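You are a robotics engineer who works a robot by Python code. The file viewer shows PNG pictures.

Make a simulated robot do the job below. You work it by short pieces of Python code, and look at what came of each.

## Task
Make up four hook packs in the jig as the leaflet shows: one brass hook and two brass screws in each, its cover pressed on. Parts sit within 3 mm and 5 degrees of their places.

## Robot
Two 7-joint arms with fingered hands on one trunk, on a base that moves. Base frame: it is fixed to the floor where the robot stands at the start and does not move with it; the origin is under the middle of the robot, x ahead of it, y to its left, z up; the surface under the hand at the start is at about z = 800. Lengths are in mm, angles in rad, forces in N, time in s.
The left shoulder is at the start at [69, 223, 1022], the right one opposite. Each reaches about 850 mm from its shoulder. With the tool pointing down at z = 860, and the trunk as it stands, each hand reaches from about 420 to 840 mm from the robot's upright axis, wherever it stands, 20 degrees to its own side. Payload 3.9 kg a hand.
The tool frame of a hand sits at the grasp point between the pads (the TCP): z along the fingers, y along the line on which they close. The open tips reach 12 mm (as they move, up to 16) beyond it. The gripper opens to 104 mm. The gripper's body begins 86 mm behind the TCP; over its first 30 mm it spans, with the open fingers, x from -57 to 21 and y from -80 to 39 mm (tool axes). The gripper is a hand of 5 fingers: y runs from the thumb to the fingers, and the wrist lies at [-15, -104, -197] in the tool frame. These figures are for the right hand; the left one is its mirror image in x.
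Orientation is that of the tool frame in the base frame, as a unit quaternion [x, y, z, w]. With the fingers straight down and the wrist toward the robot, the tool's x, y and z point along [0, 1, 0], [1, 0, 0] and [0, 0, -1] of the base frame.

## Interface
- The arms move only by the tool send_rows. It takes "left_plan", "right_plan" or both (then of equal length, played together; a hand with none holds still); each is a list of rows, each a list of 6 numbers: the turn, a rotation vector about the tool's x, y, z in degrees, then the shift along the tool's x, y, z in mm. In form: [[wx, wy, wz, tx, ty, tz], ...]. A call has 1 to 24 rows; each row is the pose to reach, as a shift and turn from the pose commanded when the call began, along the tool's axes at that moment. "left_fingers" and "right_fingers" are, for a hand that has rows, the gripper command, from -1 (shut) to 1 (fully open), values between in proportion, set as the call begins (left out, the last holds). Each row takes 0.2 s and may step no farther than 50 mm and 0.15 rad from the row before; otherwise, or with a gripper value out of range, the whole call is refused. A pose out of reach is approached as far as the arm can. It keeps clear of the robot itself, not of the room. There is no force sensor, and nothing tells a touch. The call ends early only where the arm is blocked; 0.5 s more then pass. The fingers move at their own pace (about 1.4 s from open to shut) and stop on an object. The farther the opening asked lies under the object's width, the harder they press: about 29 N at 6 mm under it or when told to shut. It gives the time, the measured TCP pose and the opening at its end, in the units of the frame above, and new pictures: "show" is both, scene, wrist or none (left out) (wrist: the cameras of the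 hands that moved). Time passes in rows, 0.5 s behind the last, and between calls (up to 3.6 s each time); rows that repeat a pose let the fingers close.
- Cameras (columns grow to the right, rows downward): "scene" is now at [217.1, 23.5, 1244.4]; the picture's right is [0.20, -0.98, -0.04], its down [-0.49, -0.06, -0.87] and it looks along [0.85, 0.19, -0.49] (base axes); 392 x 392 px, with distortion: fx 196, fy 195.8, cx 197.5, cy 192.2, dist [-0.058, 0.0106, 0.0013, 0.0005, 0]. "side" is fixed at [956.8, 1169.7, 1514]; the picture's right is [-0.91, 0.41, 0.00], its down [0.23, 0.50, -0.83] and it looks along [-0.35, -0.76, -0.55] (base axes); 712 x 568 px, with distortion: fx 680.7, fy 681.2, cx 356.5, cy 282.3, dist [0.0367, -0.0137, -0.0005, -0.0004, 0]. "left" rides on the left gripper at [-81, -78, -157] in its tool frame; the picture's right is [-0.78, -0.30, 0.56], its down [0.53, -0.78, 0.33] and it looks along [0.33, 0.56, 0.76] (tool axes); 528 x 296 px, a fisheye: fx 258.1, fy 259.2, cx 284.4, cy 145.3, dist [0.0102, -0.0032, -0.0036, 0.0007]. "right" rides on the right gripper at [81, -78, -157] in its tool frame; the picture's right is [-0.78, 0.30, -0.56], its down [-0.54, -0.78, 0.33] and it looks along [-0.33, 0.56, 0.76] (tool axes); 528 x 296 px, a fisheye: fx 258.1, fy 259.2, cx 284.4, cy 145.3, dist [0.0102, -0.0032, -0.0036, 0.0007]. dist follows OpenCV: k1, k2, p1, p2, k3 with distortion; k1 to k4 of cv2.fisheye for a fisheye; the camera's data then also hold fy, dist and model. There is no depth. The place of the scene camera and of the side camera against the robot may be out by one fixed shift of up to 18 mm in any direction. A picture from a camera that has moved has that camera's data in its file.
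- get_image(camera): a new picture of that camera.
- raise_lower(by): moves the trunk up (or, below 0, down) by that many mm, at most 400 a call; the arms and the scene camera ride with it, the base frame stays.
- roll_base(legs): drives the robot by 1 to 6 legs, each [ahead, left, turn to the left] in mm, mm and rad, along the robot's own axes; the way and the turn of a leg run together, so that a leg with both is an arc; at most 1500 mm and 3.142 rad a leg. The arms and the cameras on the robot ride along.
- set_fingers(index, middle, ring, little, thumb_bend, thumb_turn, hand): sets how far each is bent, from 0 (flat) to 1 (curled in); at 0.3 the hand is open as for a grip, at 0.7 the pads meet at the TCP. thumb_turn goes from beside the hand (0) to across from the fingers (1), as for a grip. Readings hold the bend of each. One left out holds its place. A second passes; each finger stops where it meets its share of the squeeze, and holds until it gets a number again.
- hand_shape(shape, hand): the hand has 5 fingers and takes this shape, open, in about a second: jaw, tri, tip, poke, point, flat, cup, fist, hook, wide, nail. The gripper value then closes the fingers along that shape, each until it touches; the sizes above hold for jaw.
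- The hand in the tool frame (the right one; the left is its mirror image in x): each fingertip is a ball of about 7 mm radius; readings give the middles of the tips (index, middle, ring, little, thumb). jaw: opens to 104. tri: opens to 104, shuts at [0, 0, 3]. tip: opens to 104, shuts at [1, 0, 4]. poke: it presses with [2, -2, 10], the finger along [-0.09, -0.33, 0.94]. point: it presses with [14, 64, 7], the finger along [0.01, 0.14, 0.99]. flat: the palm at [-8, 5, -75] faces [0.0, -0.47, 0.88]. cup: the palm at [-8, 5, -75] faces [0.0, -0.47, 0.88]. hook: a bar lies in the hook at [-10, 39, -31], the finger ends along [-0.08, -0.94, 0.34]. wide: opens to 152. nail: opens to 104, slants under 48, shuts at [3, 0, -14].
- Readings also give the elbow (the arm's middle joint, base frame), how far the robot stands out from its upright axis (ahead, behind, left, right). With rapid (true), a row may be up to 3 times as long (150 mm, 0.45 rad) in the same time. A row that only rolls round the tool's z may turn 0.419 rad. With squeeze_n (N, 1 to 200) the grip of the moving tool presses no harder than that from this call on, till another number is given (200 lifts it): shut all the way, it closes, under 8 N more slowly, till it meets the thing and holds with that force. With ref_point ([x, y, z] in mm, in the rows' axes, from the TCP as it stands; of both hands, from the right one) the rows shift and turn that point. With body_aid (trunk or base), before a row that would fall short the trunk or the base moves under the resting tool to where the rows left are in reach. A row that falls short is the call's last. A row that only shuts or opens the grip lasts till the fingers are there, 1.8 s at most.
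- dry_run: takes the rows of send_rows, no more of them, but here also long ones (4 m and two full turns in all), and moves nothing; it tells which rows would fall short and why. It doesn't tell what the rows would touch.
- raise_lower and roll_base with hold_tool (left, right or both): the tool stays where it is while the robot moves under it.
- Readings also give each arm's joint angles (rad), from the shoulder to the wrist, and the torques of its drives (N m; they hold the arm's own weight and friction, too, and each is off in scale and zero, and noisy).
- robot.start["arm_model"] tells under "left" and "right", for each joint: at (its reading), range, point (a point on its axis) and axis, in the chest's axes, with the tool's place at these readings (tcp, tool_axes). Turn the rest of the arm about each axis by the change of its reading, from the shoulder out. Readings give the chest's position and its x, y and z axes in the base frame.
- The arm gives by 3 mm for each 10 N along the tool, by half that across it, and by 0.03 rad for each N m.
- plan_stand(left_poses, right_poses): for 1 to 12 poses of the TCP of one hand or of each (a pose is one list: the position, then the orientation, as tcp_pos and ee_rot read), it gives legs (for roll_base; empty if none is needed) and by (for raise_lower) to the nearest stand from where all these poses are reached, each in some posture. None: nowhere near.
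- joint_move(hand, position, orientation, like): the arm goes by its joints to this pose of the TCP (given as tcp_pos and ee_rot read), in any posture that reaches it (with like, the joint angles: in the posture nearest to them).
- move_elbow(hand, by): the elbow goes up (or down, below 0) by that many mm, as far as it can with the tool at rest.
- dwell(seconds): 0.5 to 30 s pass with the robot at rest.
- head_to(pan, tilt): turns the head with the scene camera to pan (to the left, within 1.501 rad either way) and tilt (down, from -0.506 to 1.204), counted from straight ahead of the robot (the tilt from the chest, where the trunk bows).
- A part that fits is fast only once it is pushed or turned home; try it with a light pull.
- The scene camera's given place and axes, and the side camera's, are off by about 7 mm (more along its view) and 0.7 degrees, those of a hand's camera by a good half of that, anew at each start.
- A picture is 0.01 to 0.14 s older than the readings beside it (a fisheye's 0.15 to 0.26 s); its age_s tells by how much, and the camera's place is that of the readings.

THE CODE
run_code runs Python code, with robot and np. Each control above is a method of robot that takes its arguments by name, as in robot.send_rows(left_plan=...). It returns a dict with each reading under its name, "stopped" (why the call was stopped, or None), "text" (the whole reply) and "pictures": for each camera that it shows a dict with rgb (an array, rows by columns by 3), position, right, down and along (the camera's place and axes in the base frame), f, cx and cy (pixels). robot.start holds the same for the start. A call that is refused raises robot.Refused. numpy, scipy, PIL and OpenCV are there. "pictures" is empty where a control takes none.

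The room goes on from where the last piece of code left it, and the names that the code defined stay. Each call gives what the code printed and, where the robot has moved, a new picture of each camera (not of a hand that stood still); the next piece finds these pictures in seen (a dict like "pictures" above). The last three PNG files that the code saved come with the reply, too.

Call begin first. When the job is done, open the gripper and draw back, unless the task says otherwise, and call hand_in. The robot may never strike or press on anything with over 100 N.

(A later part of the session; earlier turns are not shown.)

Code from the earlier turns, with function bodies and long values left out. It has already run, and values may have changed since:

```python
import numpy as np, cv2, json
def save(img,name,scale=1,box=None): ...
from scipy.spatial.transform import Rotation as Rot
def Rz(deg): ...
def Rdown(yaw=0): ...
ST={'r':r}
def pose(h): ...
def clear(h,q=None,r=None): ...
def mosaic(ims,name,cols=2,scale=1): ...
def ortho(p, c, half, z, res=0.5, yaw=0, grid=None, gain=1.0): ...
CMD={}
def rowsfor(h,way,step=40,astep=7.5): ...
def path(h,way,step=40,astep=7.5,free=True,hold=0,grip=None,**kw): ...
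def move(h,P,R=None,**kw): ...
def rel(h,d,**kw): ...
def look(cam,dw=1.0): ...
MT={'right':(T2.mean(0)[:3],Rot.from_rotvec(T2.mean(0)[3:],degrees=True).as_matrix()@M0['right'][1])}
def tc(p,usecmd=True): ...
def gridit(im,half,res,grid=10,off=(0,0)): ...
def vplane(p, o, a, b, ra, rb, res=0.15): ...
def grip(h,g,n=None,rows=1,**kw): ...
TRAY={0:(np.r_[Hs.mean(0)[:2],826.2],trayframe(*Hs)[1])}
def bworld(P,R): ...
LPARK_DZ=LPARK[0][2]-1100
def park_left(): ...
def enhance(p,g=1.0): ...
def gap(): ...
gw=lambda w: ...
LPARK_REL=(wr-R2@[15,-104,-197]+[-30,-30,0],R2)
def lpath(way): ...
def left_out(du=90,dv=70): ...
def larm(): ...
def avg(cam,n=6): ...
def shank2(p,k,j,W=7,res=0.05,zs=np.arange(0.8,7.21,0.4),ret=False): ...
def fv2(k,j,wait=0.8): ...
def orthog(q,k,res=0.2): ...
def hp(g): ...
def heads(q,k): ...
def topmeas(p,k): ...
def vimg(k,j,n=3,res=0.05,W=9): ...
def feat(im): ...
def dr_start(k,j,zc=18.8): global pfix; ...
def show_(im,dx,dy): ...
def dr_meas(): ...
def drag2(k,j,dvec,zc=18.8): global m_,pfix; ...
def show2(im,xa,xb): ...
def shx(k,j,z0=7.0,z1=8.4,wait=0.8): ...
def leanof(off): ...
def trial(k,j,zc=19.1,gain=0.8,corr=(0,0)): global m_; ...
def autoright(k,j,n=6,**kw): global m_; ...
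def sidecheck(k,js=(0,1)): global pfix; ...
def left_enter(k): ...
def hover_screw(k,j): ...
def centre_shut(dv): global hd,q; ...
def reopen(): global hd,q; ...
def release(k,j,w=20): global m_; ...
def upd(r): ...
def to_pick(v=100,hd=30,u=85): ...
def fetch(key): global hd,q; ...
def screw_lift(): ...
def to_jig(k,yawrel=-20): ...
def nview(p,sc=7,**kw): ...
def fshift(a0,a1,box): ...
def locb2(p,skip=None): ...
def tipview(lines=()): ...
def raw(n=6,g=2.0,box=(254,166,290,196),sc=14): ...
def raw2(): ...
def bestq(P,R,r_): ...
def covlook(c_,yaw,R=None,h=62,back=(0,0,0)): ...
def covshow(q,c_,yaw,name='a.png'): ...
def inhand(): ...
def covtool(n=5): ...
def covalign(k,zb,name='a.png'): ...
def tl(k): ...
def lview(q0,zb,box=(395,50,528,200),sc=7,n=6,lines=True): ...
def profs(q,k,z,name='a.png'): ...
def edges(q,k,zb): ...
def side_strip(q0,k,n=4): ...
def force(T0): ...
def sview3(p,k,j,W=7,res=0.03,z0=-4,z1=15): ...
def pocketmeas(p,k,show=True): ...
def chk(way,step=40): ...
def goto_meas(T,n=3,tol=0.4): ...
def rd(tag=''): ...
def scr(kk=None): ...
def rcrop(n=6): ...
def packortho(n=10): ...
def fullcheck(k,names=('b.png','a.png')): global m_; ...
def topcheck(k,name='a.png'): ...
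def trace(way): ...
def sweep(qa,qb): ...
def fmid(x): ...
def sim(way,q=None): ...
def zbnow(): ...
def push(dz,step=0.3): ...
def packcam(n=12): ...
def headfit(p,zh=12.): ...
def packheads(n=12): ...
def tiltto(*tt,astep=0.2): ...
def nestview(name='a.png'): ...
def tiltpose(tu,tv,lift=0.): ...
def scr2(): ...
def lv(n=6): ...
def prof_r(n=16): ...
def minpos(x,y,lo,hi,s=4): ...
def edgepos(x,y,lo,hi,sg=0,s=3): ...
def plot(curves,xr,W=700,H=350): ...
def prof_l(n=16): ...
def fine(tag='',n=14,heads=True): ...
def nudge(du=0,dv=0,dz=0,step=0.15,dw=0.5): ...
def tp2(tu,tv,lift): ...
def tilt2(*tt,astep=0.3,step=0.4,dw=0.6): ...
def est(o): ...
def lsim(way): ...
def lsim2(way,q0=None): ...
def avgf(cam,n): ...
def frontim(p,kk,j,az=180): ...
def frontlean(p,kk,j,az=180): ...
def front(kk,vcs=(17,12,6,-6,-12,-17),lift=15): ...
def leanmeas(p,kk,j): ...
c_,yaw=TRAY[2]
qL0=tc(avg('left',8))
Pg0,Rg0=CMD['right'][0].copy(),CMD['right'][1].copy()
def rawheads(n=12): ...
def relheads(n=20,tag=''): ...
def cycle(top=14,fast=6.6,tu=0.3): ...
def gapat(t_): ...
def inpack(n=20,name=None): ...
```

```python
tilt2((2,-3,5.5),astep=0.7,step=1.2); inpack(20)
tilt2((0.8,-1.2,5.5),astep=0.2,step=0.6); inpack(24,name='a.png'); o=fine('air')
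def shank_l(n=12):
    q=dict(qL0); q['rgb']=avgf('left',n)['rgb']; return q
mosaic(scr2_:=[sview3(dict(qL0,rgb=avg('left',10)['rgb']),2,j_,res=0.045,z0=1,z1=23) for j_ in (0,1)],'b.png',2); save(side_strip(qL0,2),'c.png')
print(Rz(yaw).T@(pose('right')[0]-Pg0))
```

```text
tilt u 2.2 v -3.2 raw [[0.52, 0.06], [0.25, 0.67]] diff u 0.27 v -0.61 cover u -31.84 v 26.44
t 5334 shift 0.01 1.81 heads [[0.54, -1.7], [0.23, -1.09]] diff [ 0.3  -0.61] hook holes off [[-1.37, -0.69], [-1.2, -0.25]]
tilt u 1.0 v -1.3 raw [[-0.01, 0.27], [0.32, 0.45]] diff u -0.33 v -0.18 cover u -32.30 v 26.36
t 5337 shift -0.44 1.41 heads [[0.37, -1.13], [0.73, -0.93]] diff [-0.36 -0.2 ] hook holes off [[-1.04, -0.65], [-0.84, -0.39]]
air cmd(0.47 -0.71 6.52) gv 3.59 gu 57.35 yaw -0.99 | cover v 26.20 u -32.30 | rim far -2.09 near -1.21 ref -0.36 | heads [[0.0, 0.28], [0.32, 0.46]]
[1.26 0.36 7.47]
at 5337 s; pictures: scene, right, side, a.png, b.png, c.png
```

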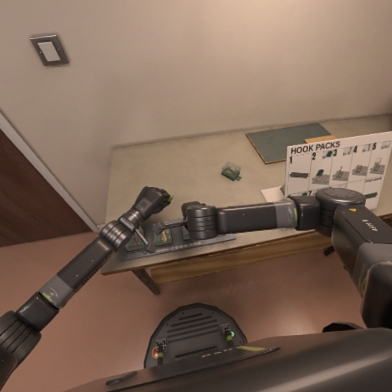

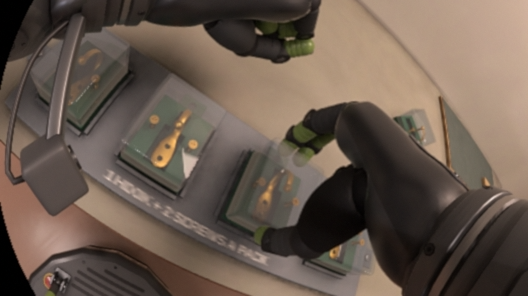

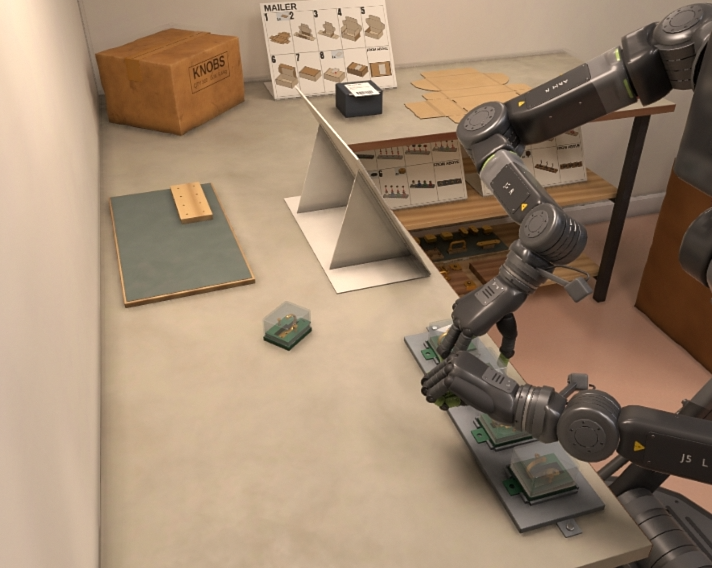

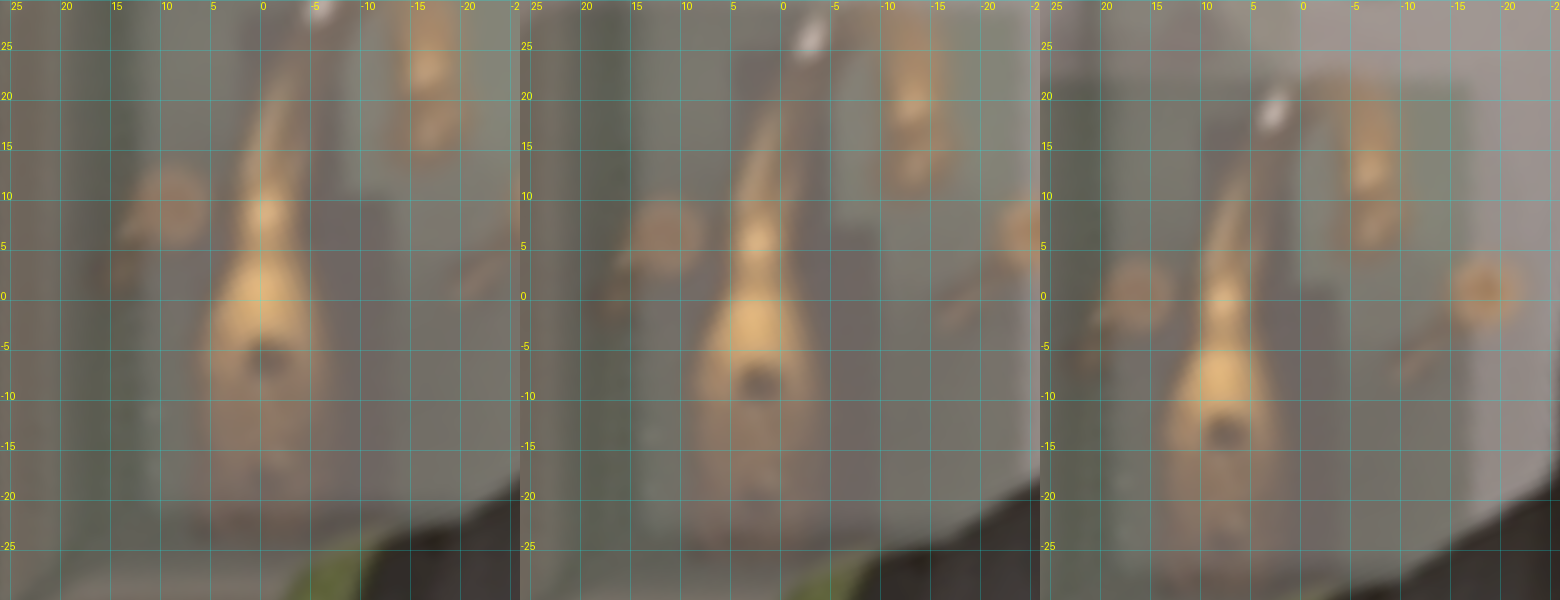

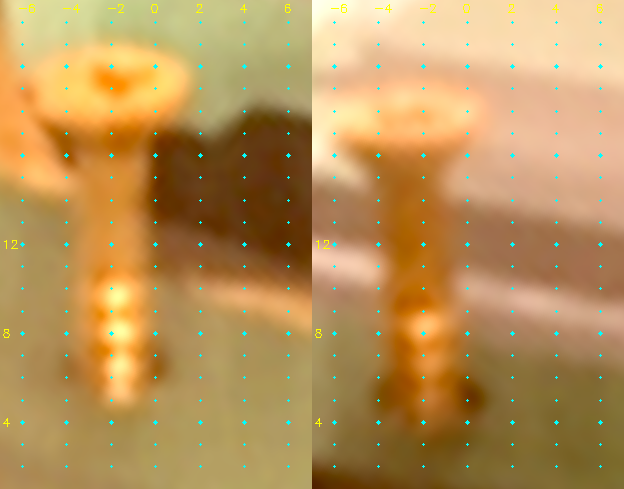

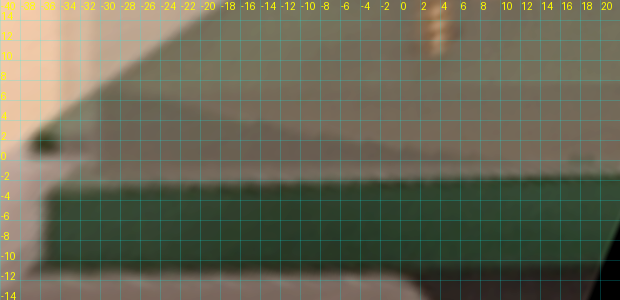

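```python
OFF=np.array([-0.2,0.6,0.])
tilt2((3,-4.2,4.0),astep=0.3,step=0.6)
tilt2((3,-4.2,0.3),astep=0.3,step=0.5); o=fine('in')
OFF=np.array([0.7,-0.3,0.])
tilt2((2.0,-3.8,-0.4),astep=0.15,step=0.25); o=fine('pre'); nestview('c.png'); save(side_strip(qL0,2),'a.png')
print(Rz(yaw).T@(pose('right')[0]-CMD['right'][0]))
```

```text
tilt u 2.8 v -4.1 raw [[0.17, 0.24], [0.21, 0.88]] diff u -0.04 v -0.64 cover u -32.23 v 26.53
tilt u 2.8 v -4.0 raw [[-0.29, 0.57], [0.42, 0.47]] diff u -0.71 v 0.10 cover u -32.29 v 26.30
in cmd(1.63 -1.97 3.88) gv 1.12 gu 3.13 yaw 20.57 | cover v 26.17 u -32.29 | rim far -4.29 near -2.44 ref -0.50 | heads [[-0.2, 0.47], [0.41, 0.48]]
tilt u 2.1 v -3.9 raw [[-0.41, 0.67], [0.57, 0.31]] diff u -0.98 v 0.36 cover u -32.36 v 26.15
pre cmd(1.91 -2.60 2.46) gv 38.06 gu -1.05 yaw 109.36 | cover v 26.08 u -32.37 | rim far -4.74 near -3.38 ref -0.48 | heads [[-0.4, 0.63], [0.55, 0.29]]
[-0.96  0.51  0.91]
at 5345 s; pictures: scene, right, side, c.png, a.png
```

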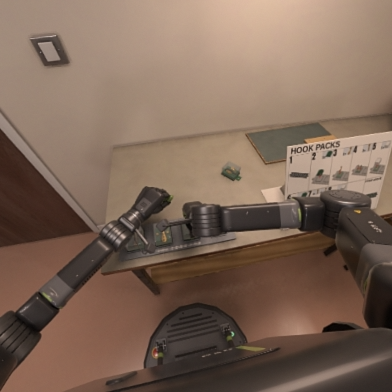

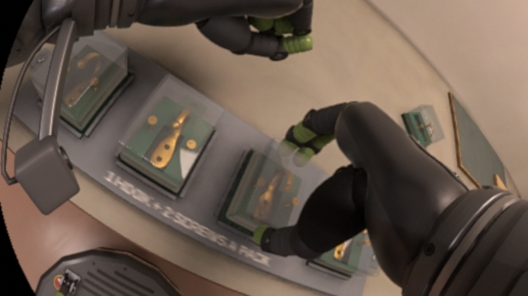

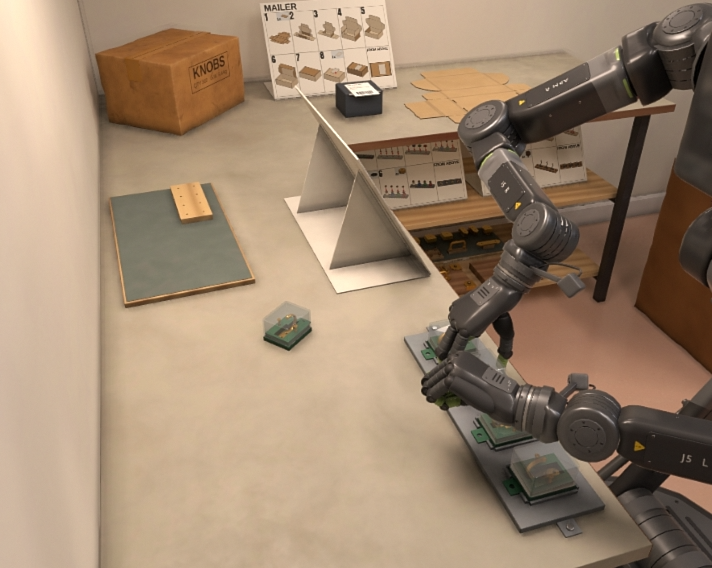

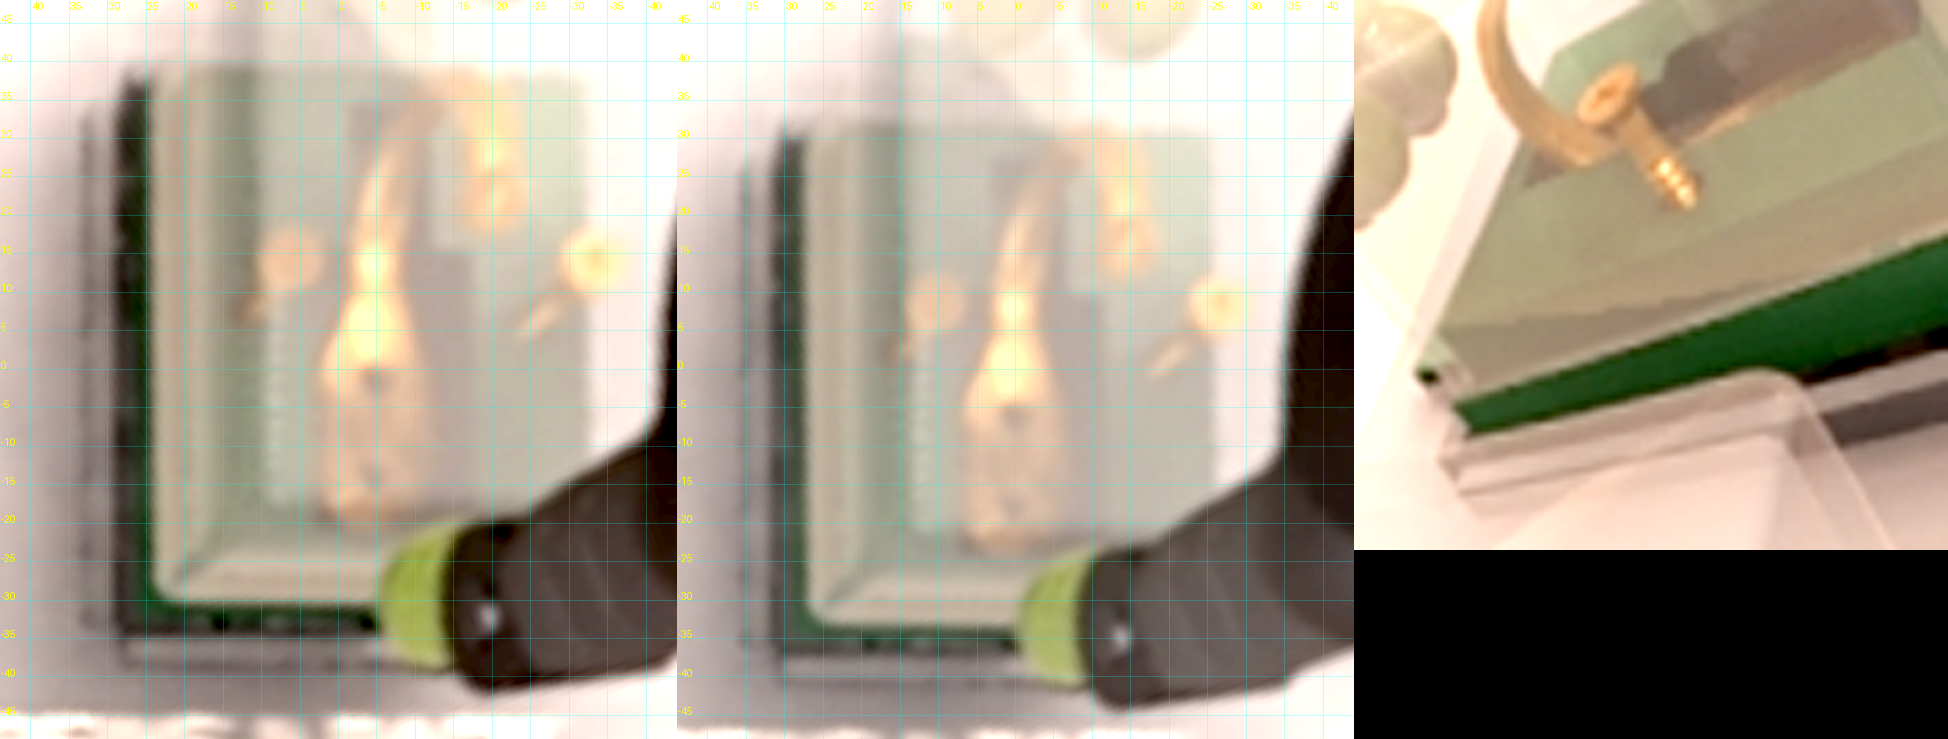

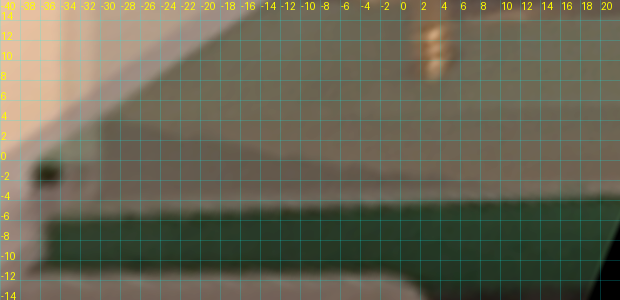

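```python
OFF=np.array([0.35,-0.8,0.])
way=[tp2(0.3,-2.8,-0.6),tp2(0.1,0,-1.5)]; print(len(rowsfor('right',way,0.5,0.22)))
path('right',way,step=0.5,astep=0.22,free=False); upd(robot.dwell(seconds=0.8)); o=fine('end'); inpack(10)
nestview('c.png'); save(side_strip(qL0,2),'a.png'); mosaic(scr(2),'b.png',2)
```

```text
22
end cmd(0.41 -0.80 -1.44) gv 7.21 gu 7.17 yaw 2.08 | cover v 26.20 u -32.25 | rim far -8.01 near -8.03 ref -0.69 | heads [[-0.07, 0.58], [0.54, 0.32]]
t 5351 shift -0.39 1.34 heads [[0.28, -0.75], [0.87, -1.0]] diff [-0.6   0.25] hook holes off [[-0.81, -0.88], [-0.6, -0.09]]
at 5351 s; pictures: scene, right, side, c.png, a.png, b.png
```

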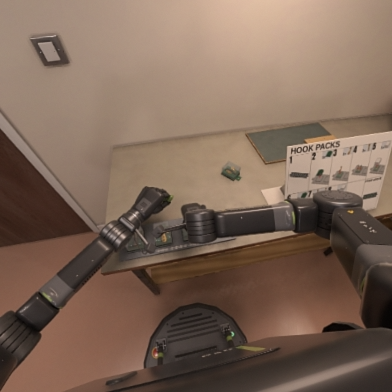

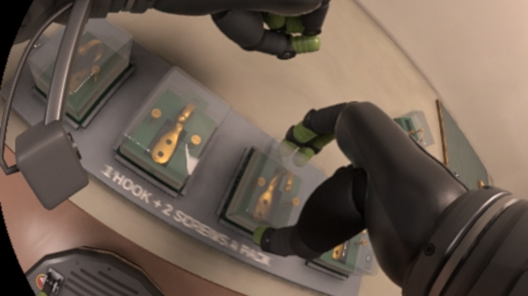

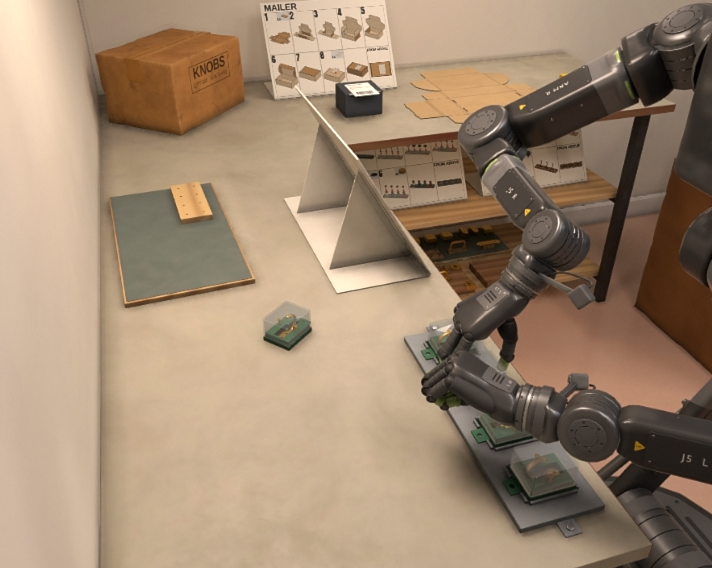

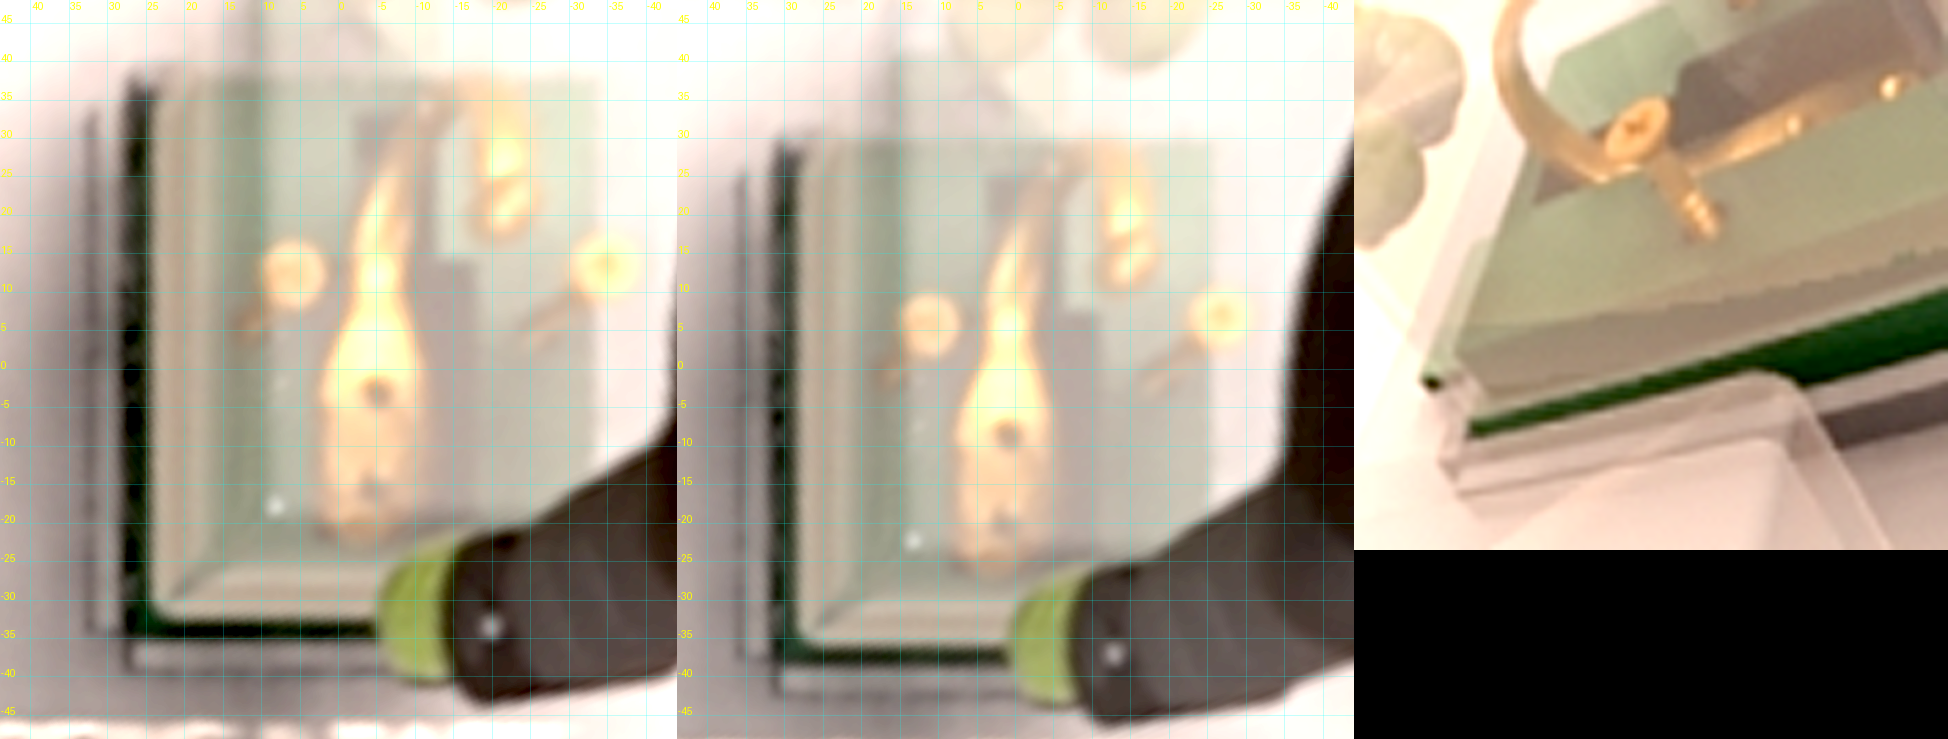

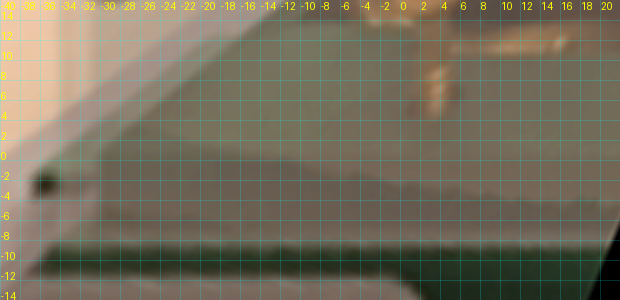

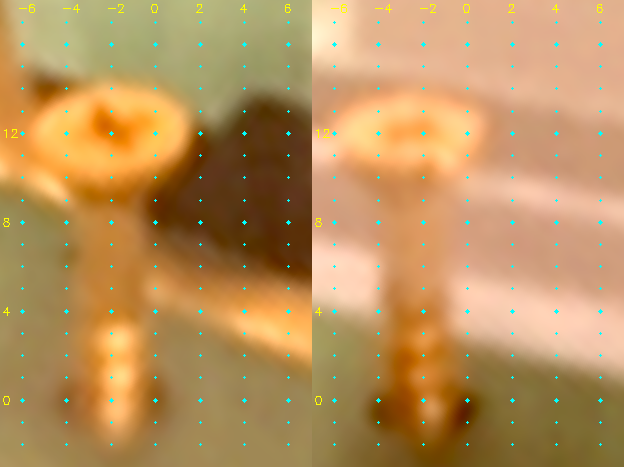

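```python
def prof_img(rgb):
    q=dict(qL0); q['rgb']=rgb
    im=vplane(q,c_+Rz(yaw)@[0,26.4,0],-Rz(yaw)[:,0],np.array([0,0,1.]),(-44,22),(-22,16),0.1).astype(float); return -44+np.arange(im.shape[1])*0.1,16-np.arange(im.shape[0])*0.1,im
cur=[];ims=[];cur2=[]
for rgb in (qL0['rgb'],avg('left',16)['rgb']):
    xs,zs,im=prof_img(rgb); g_=im.sum(2); cur.append((zs,g_[:,(xs>=7)&(xs<=13)].mean(1))); cur2.append((zs,g_[:,(xs>=-28)&(xs<=-16)].mean(1))); ims.append(cv2.resize(np.clip(im*1.7,0,255).astype(np.uint8),(700,403)))
    print('near: rim %.2f nest %.2f'%(edgepos(*cur[-1],-10,-6,1),edgepos(*cur[-1],-17,-12.5,-1)),'far: rim %.2f line %.2f'%(edgepos(*cur2[-1],-10,-6,1),minpos(*cur2[-1],-21,-17.5)))
mosaic([plot(cur,(-22,2),H=403),plot(cur2,(-22,2),H=403)]+ims,'a.png',2)
pr,p=prof_r(16); mosaic([plot([pr['Lf'],pr['Ln']],(18,40)),plot([pr['N']],(-44,-22))],'b.png',2)
print(Rz(yaw).T@(pose('right')[0]-CMD['right'][0]),np.degrees(Rz(yaw).T@Rot.from_matrix(pose('right')[1]@Rg0.T).as_rotvec()))
```

```text
near: rim -8.80 nest -15.22 far: rim -8.80 line -18.74
near: rim -8.71 nest -15.60 far: rim -8.70 line -19.27
[-0.98 -0.37  2.51] [-0.11 -0.33  0.19]
at 5351 s; pictures: a.png, b.png
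```

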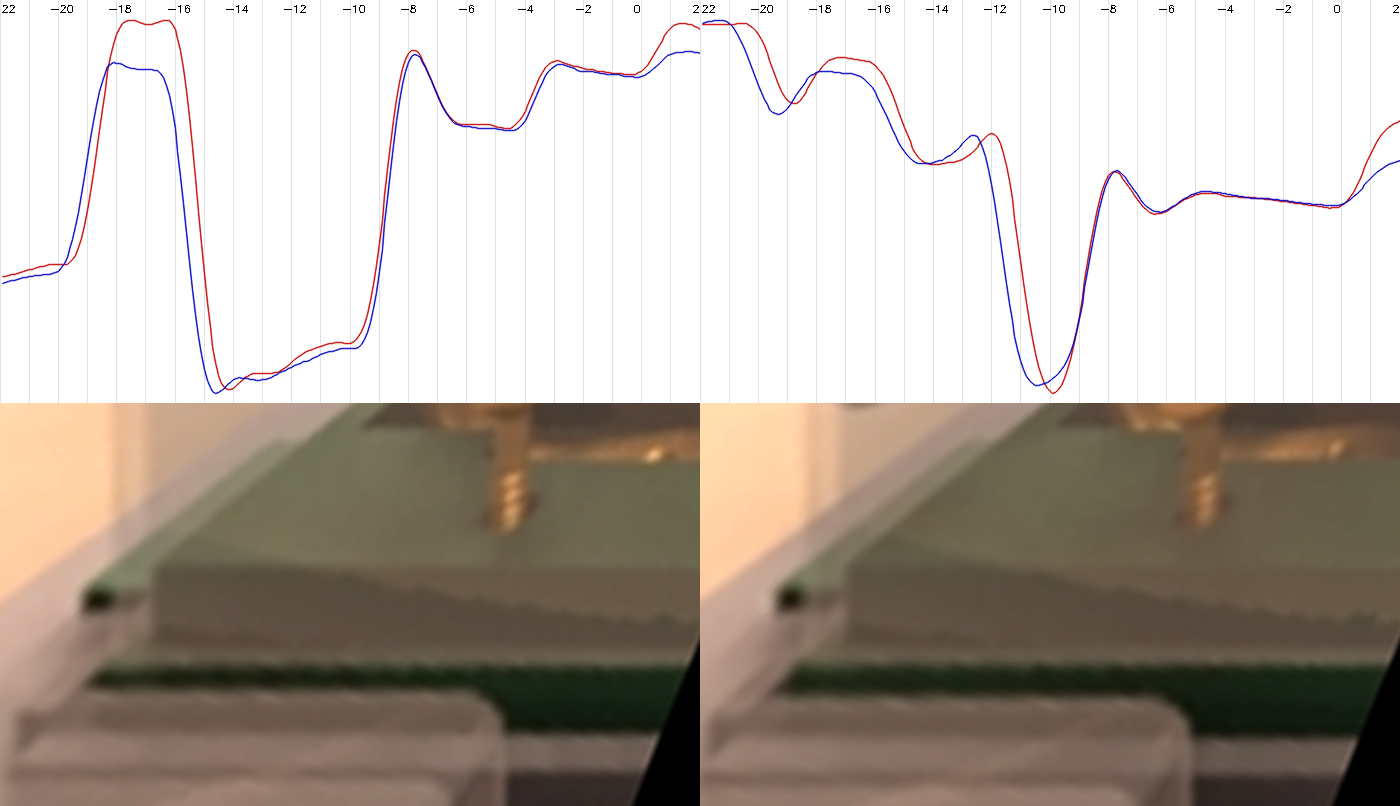

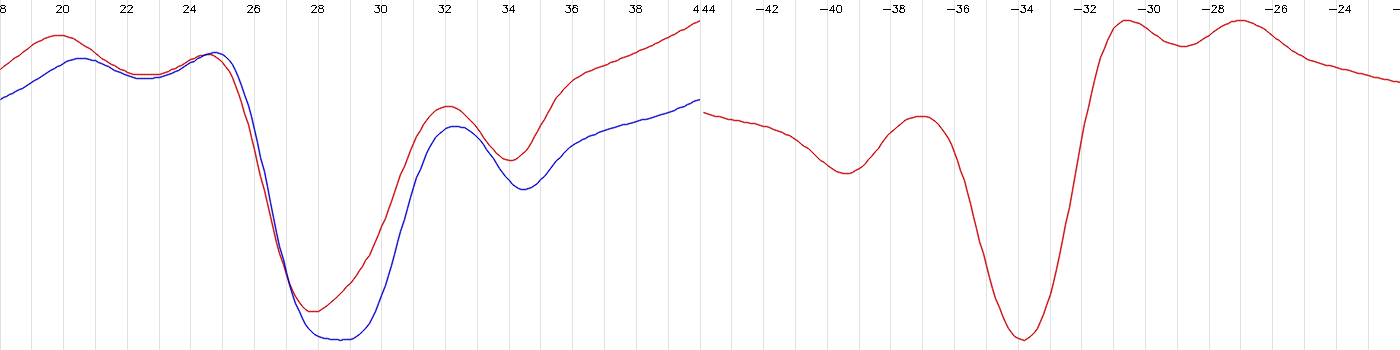

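```python
for n_ in (10,7,5,3,2,1):
    upd(robot.send_rows(right_plan=[[0.]*6],squeeze_n=n_))
h_,H=inpack(8)
if h_[:,0].min()>-0.7 and h_[:,1].max()<0.5:
    grip('right',gw(84),rows=6); h_,H=inpack(12)
print(ST['r']['right_gripper_width'])
xs,zs,im=prof_img(avg('left',16)['rgb']); g_=im.sum(2); a1=(zs,g_[:,(xs>=7)&(xs<=13)].mean(1)); a2=(zs,g_[:,(xs>=-28)&(xs<=-16)].mean(1))
print('near: rim %.2f nest %.2f'%(edgepos(*a1,-10,-6,1),edgepos(*a1,-17,-12.5,-1)),'far: rim %.2f line %.2f'%(edgepos(*a2,-10,-6,1),minpos(*a2,-21,-17.5)))
nestview('c.png'); mosaic(scr(2),'b.png',2)
```

```text
t 5355 shift -0.16 0.93 heads [[0.35, -0.53], [0.95, -0.88]] diff [-0.61  0.36] hook holes off [[-0.62, -0.57], [-0.3, 0.2]]
t 5357 shift 0.29 0.42 heads [[0.6, -0.6], [1.13, -0.96]] diff [-0.53  0.36] hook holes off [[-0.31, -0.77], [-0.83, 0.54]]
84.2
near: rim -8.63 nest -15.46 far: rim -8.58 line -19.03
at 5357 s; pictures: scene, right, side, c.png, b.png
```

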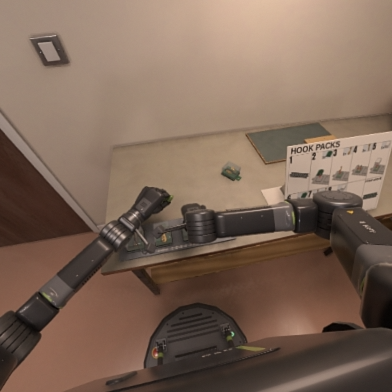

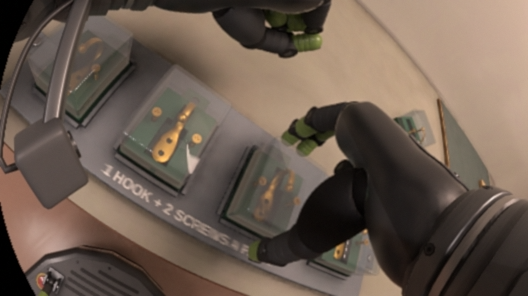

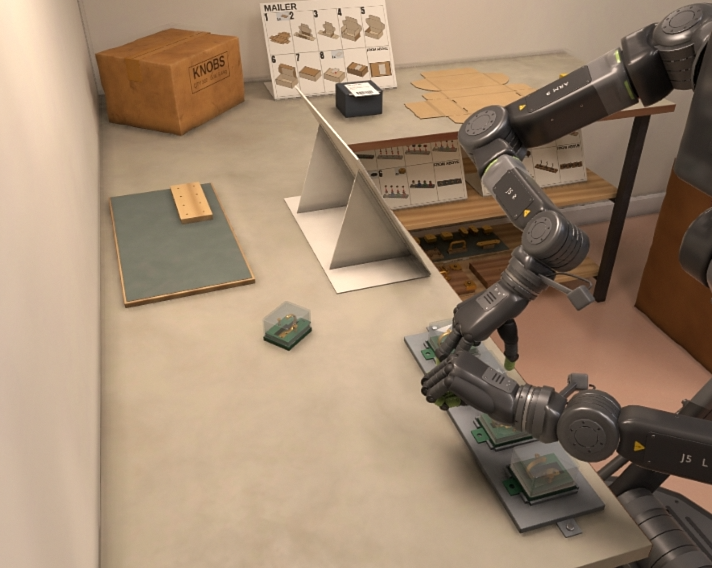

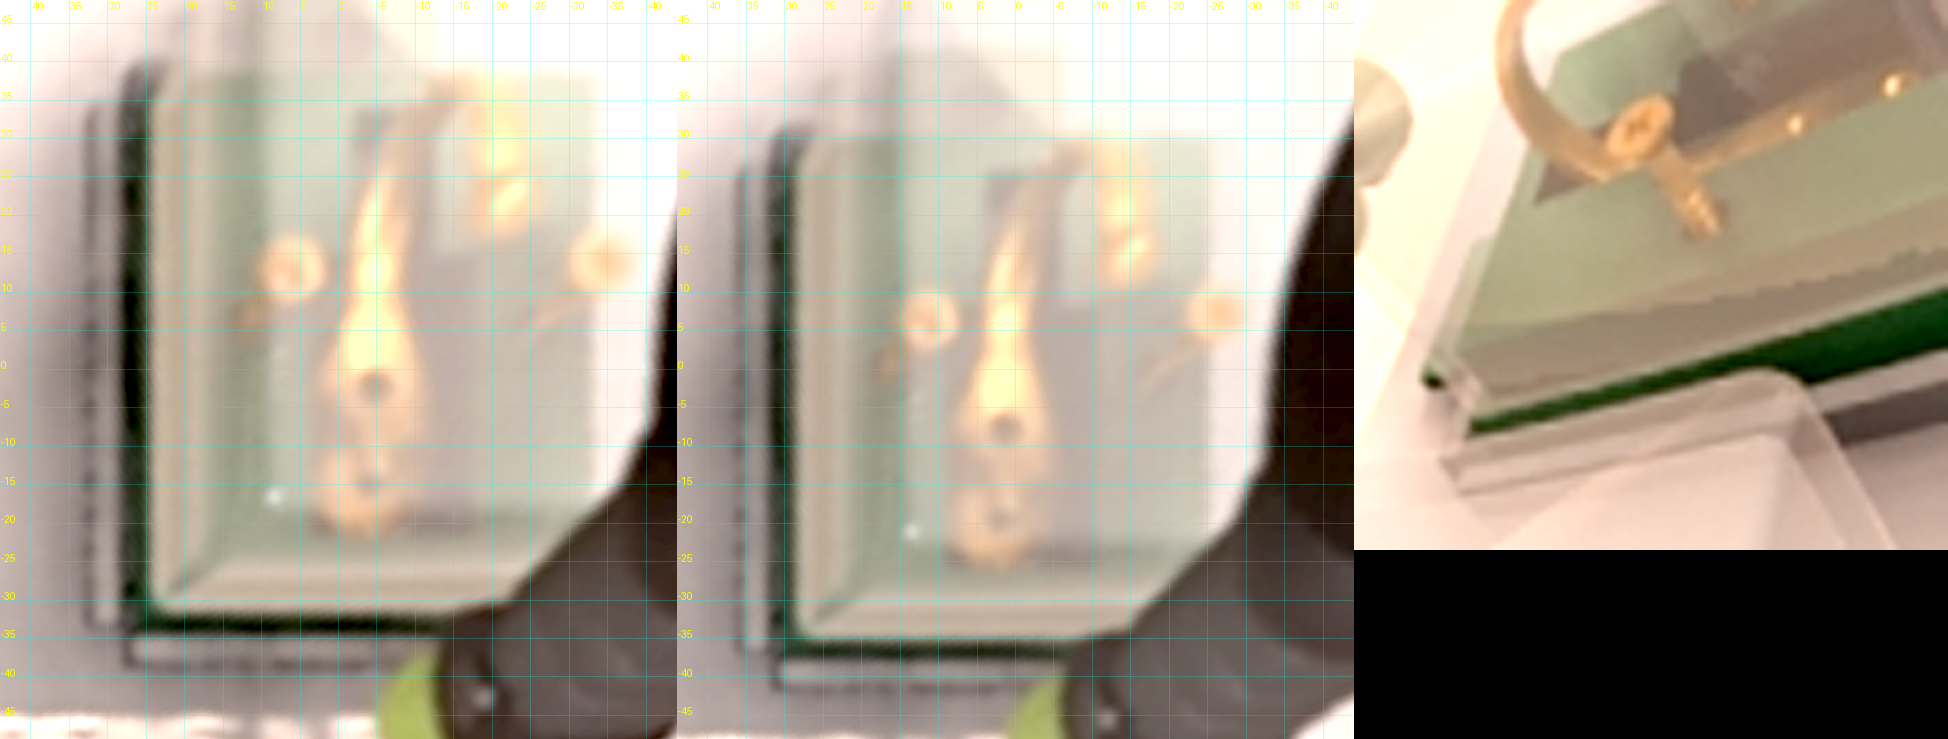

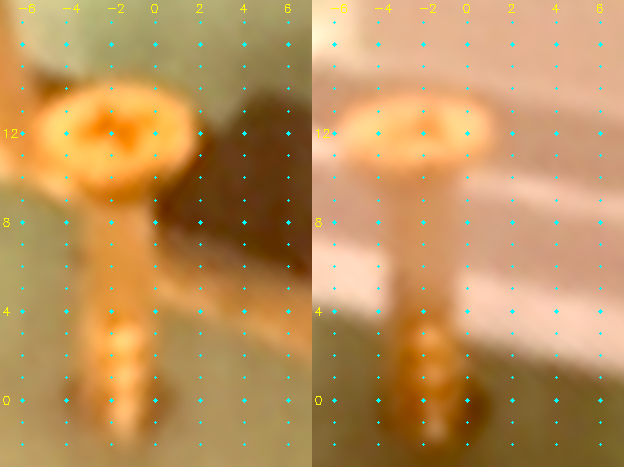

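```python
rel('right',[0,0,42],step=5); upd(robot.dwell(seconds=0.5))
P,R=CMD['left']; lpath([(P+[0,0,25],R)]); print('larm',larm())
left_out(du=40,dv=90); print('left',pose('left')[0],'larm',larm()); assert pose('left')[0][2]>970
q,pT=topcheck(2); print('headfit',np.round(headfit(q),2).tolist())
save(gridit(ortho(enhance(q),c_,(32,14),c_[2]-6.2,0.07,yaw),(32,14),0.07,2),'b.png')
```

```text
path gap 42 lclear 29 table 68
gap 43 tclear 156 lclear 42
larm 46.01932186131799
path gap 57 lclear 49 table 87
gap 83 tclear 285 lclear 181
left [ 642.9  653.3 1030.1] larm 193.04139062694682
pocket far 8.79 near -25.64 left 8.88 right -10.42 heads [[0.5, -0.53, 7.86], [1.09, -0.92, 8.29]] cam uv [ -0.4   0.4 222.3]
headfit [[0.49, -0.52], [1.11, -0.8]]
at 5365 s; pictures: scene, right, left, side, a.png, b.png
```

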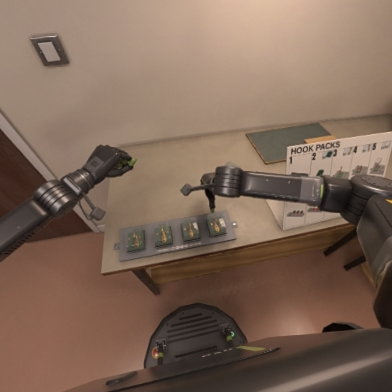

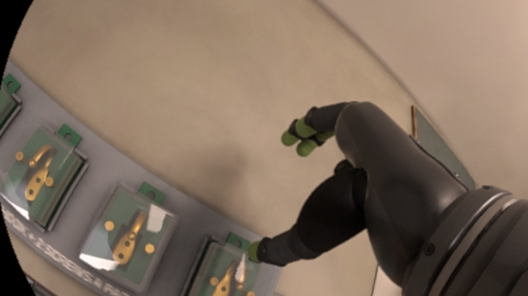

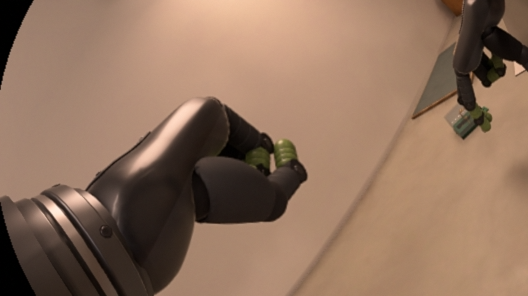

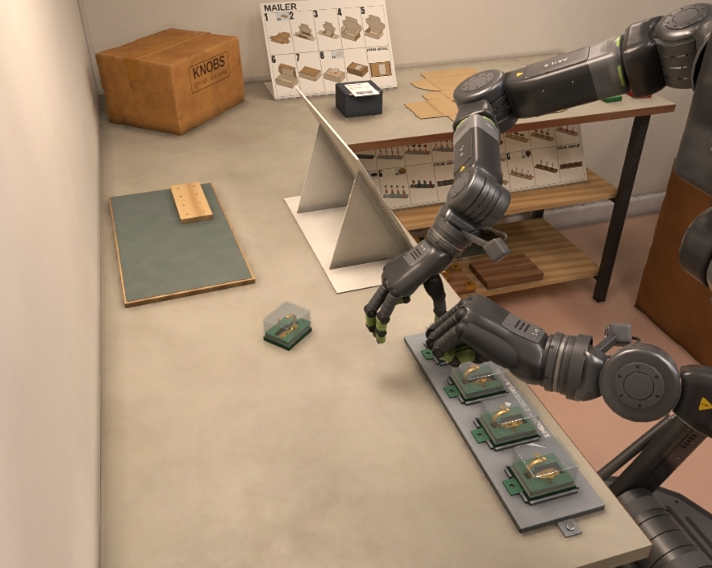

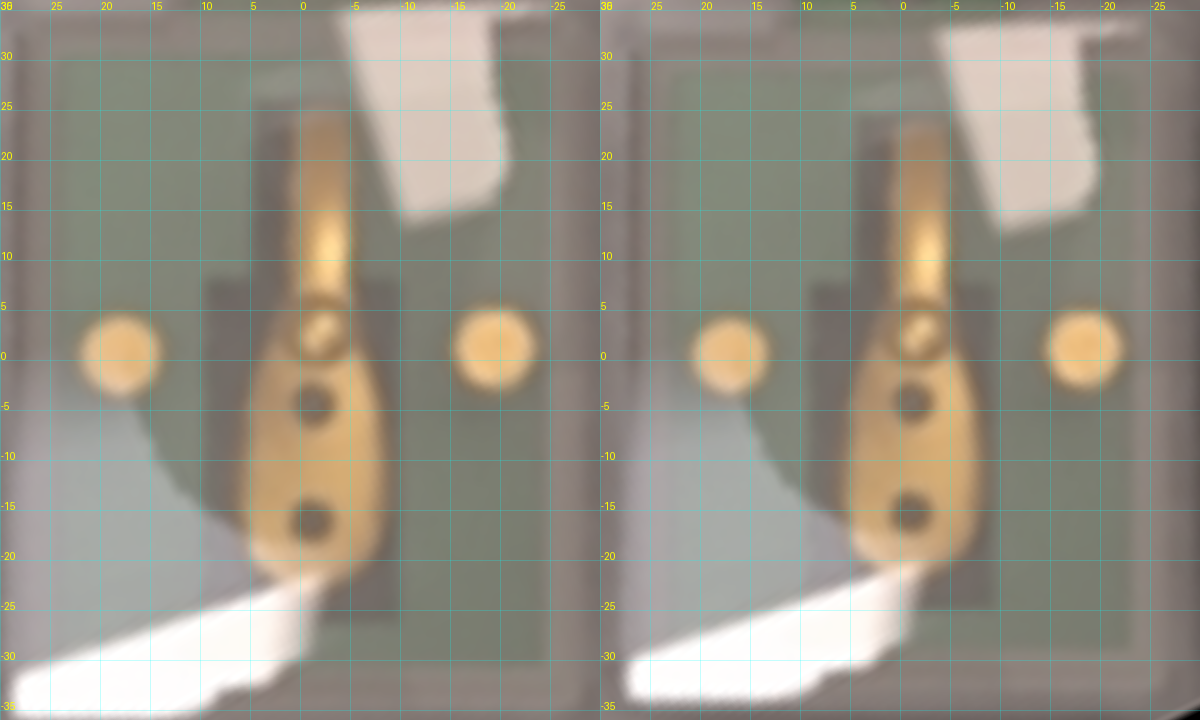

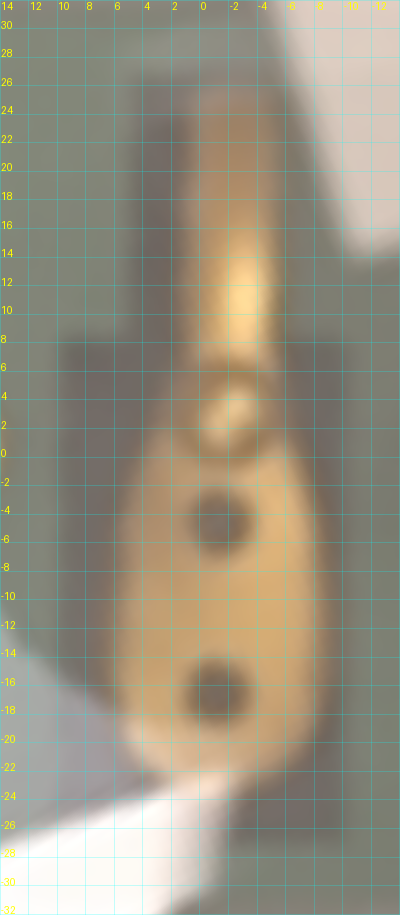

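```python
P,R=bworld(*LPARK_REL); P[2]=ST['r']['chest position'][2]+LPARK_DZ; Pc,Rc=CMD['left']
m_l=lsim([(Pc+(P-Pc)*[0.25,0.25,0.5],Rc),(P,R)]); assert m_l[1]>30 and m_l[2]>50 and m_l[0]>70
park_left(); print(pose('left')[0],'gap',gap())
ims={2:gridit(ortho(enhance(q),c_,(36,30),c_[2]+6,0.13,yaw),(36,30),0.13,5)}; _c,_y=c_,yaw
rel('right',[0,0,10],step=10)
for kk in (3,1,0):
    cc,yy=TRAY[kk]; R=Rdown(yy); P=cc+[0,0,66+165.6]-R@MT['right'][0]
    lo,em=chk([(P,R)]); assert em<0.01 and lo[:4].min()>70
    move('right',P,R,step=20); look('right',0.8); pT=tc(avg('right',12))
    qq,_=pocketmeas(pT,kk); c_,yaw=cc,yy; print(kk,'headfit',np.round(headfit(qq),2).tolist()); c_,yaw=_c,_y
    ims[kk]=gridit(ortho(enhance(qq),cc,(36,30),cc[2]+6,0.13,yy),(36,30),0.13,5)
mosaic([ims[i] for i in range(4)],'a.png',4); print('gap',gap())
```

```text
min cam-forearm, packs, right hand, table, right forearm, -ikerr [ 83.83 199.18 165.4  227.97 194.36  -0.  ] end q [ 1.87  0.76 -2.19  0.98  0.52  0.93  1.31]
[ 743.6  771.4 1207.6] gap 364.47496065824544
path clear/env [269. 163. 124.  74. 365.  79.] ikerr 0.000
pocket far 8.00 near -26.52 left 8.97 right -10.61 heads [[0.34, -0.32, 8.1], [0.72, -1.32, 8.48]] cam uv [ -0.1   1.3 231.4]
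3 headfit [[0.41, -0.36], [0.76, -1.14]]
path clear/env [210. 181. 161. 110. 363.  79.] ikerr 0.000
pocket far 7.39 near -26.87 left 8.92 right -11.68 heads [[0.53, 0.45, 7.72], [0.78, 0.18, 7.3]] cam uv [  0.1   2.  230.2]
1 headfit [[0.56, 0.42], [0.62, 0.13]]
path clear/env [205. 204. 342. 290. 363.  79.] ikerr 0.000
pocket far 6.85 near -26.58 left 9.41 right -10.04 heads [[1.49, 0.6, 7.53], [0.66, 0.47, 7.04]] cam uv [  1.1   0.6 232.2]
0 headfit [[1.5, 0.55], [0.37, 0.34]]
gap 233.94282130922852
at 5377 s; pictures: scene, right, left, side, a.png
```

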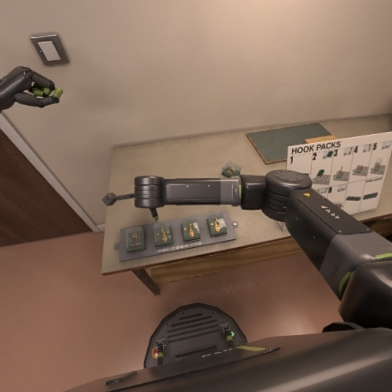

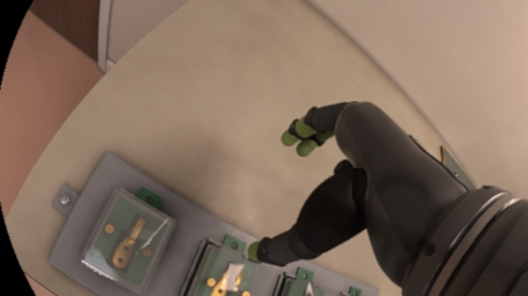

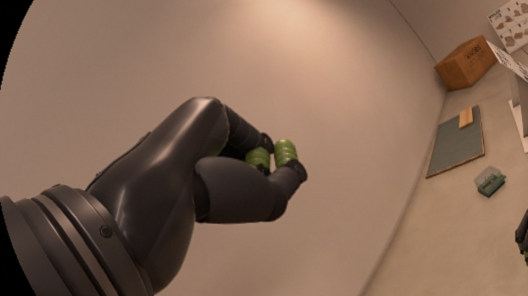

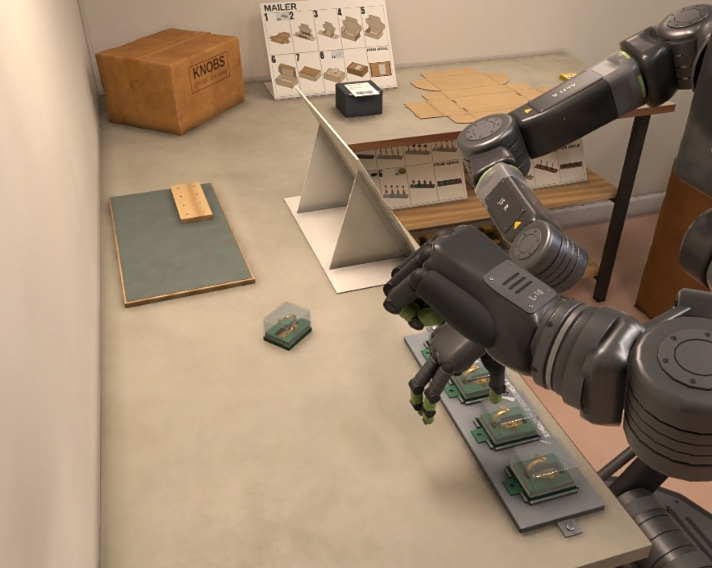

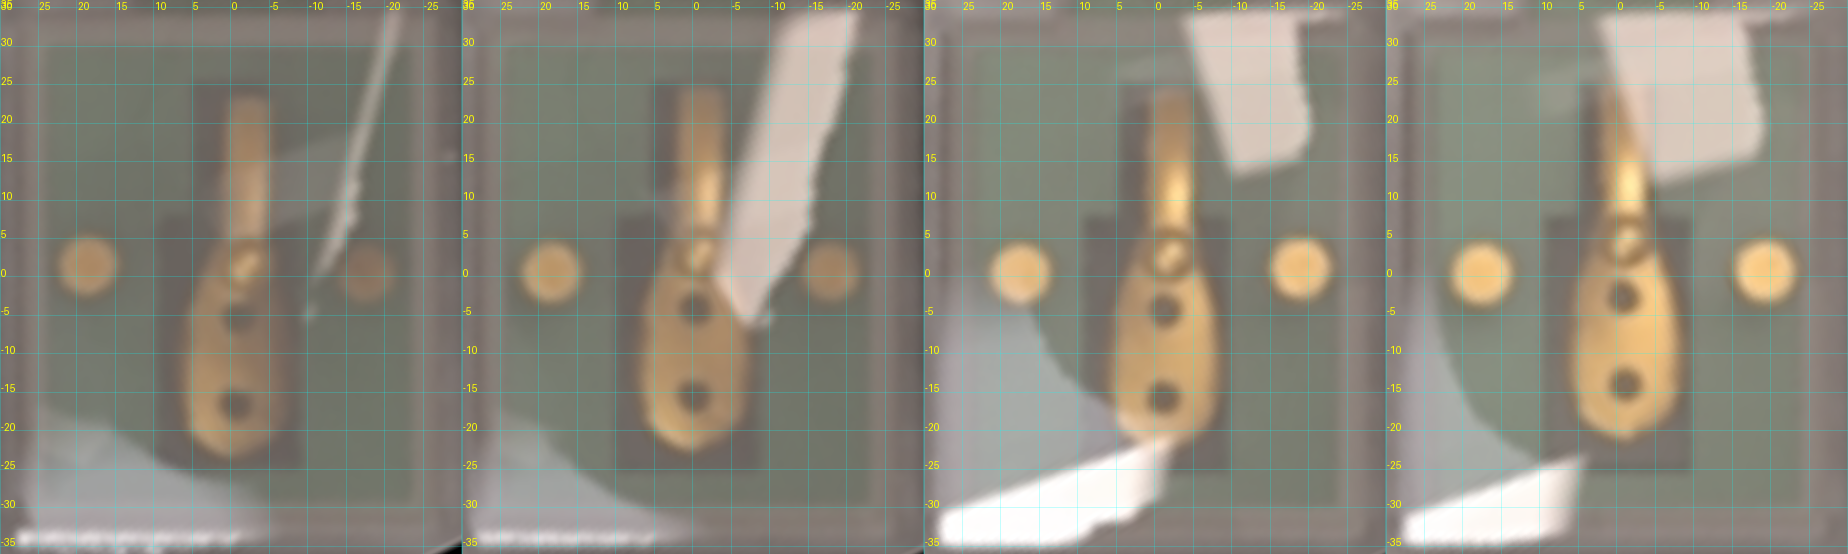

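```python
R=CMD['right'][1]; way=[(CMD['right'][0]+[0,0,90],R),(np.array([600,470,1130.]),R)]
lo,em=chk(way); assert lo[:4].min()>100 and em<0.01
path('right',way,step=30)
grip('right',1.0,n=200,rows=3)
r_=upd(robot.hand_shape(shape='jaw',hand='left')); upd(robot.dwell(seconds=1.0))
print(pose('right')[0], pose('left')[0], ST['r']['right_gripper_width'], ST['r']['left_gripper_width'], clear('right'), 'gap', gap())
sd=avg('side',6)['rgb']; save(cv2.resize(sd[270:568,230:640],None,fx=3,fy=3,interpolation=cv2.INTER_CUBIC),'a.png')
```

```text
path clear/env [214. 214. 288. 262. 308. 109.] ikerr 0.000
[ 598.2  468.  1130.7] [ 744.5  770.  1207.7] 98.2 99.3 [249. 249. 286.] gap 252.0911333337861
at 5387 s; pictures: scene, right, left, side, a.png
```

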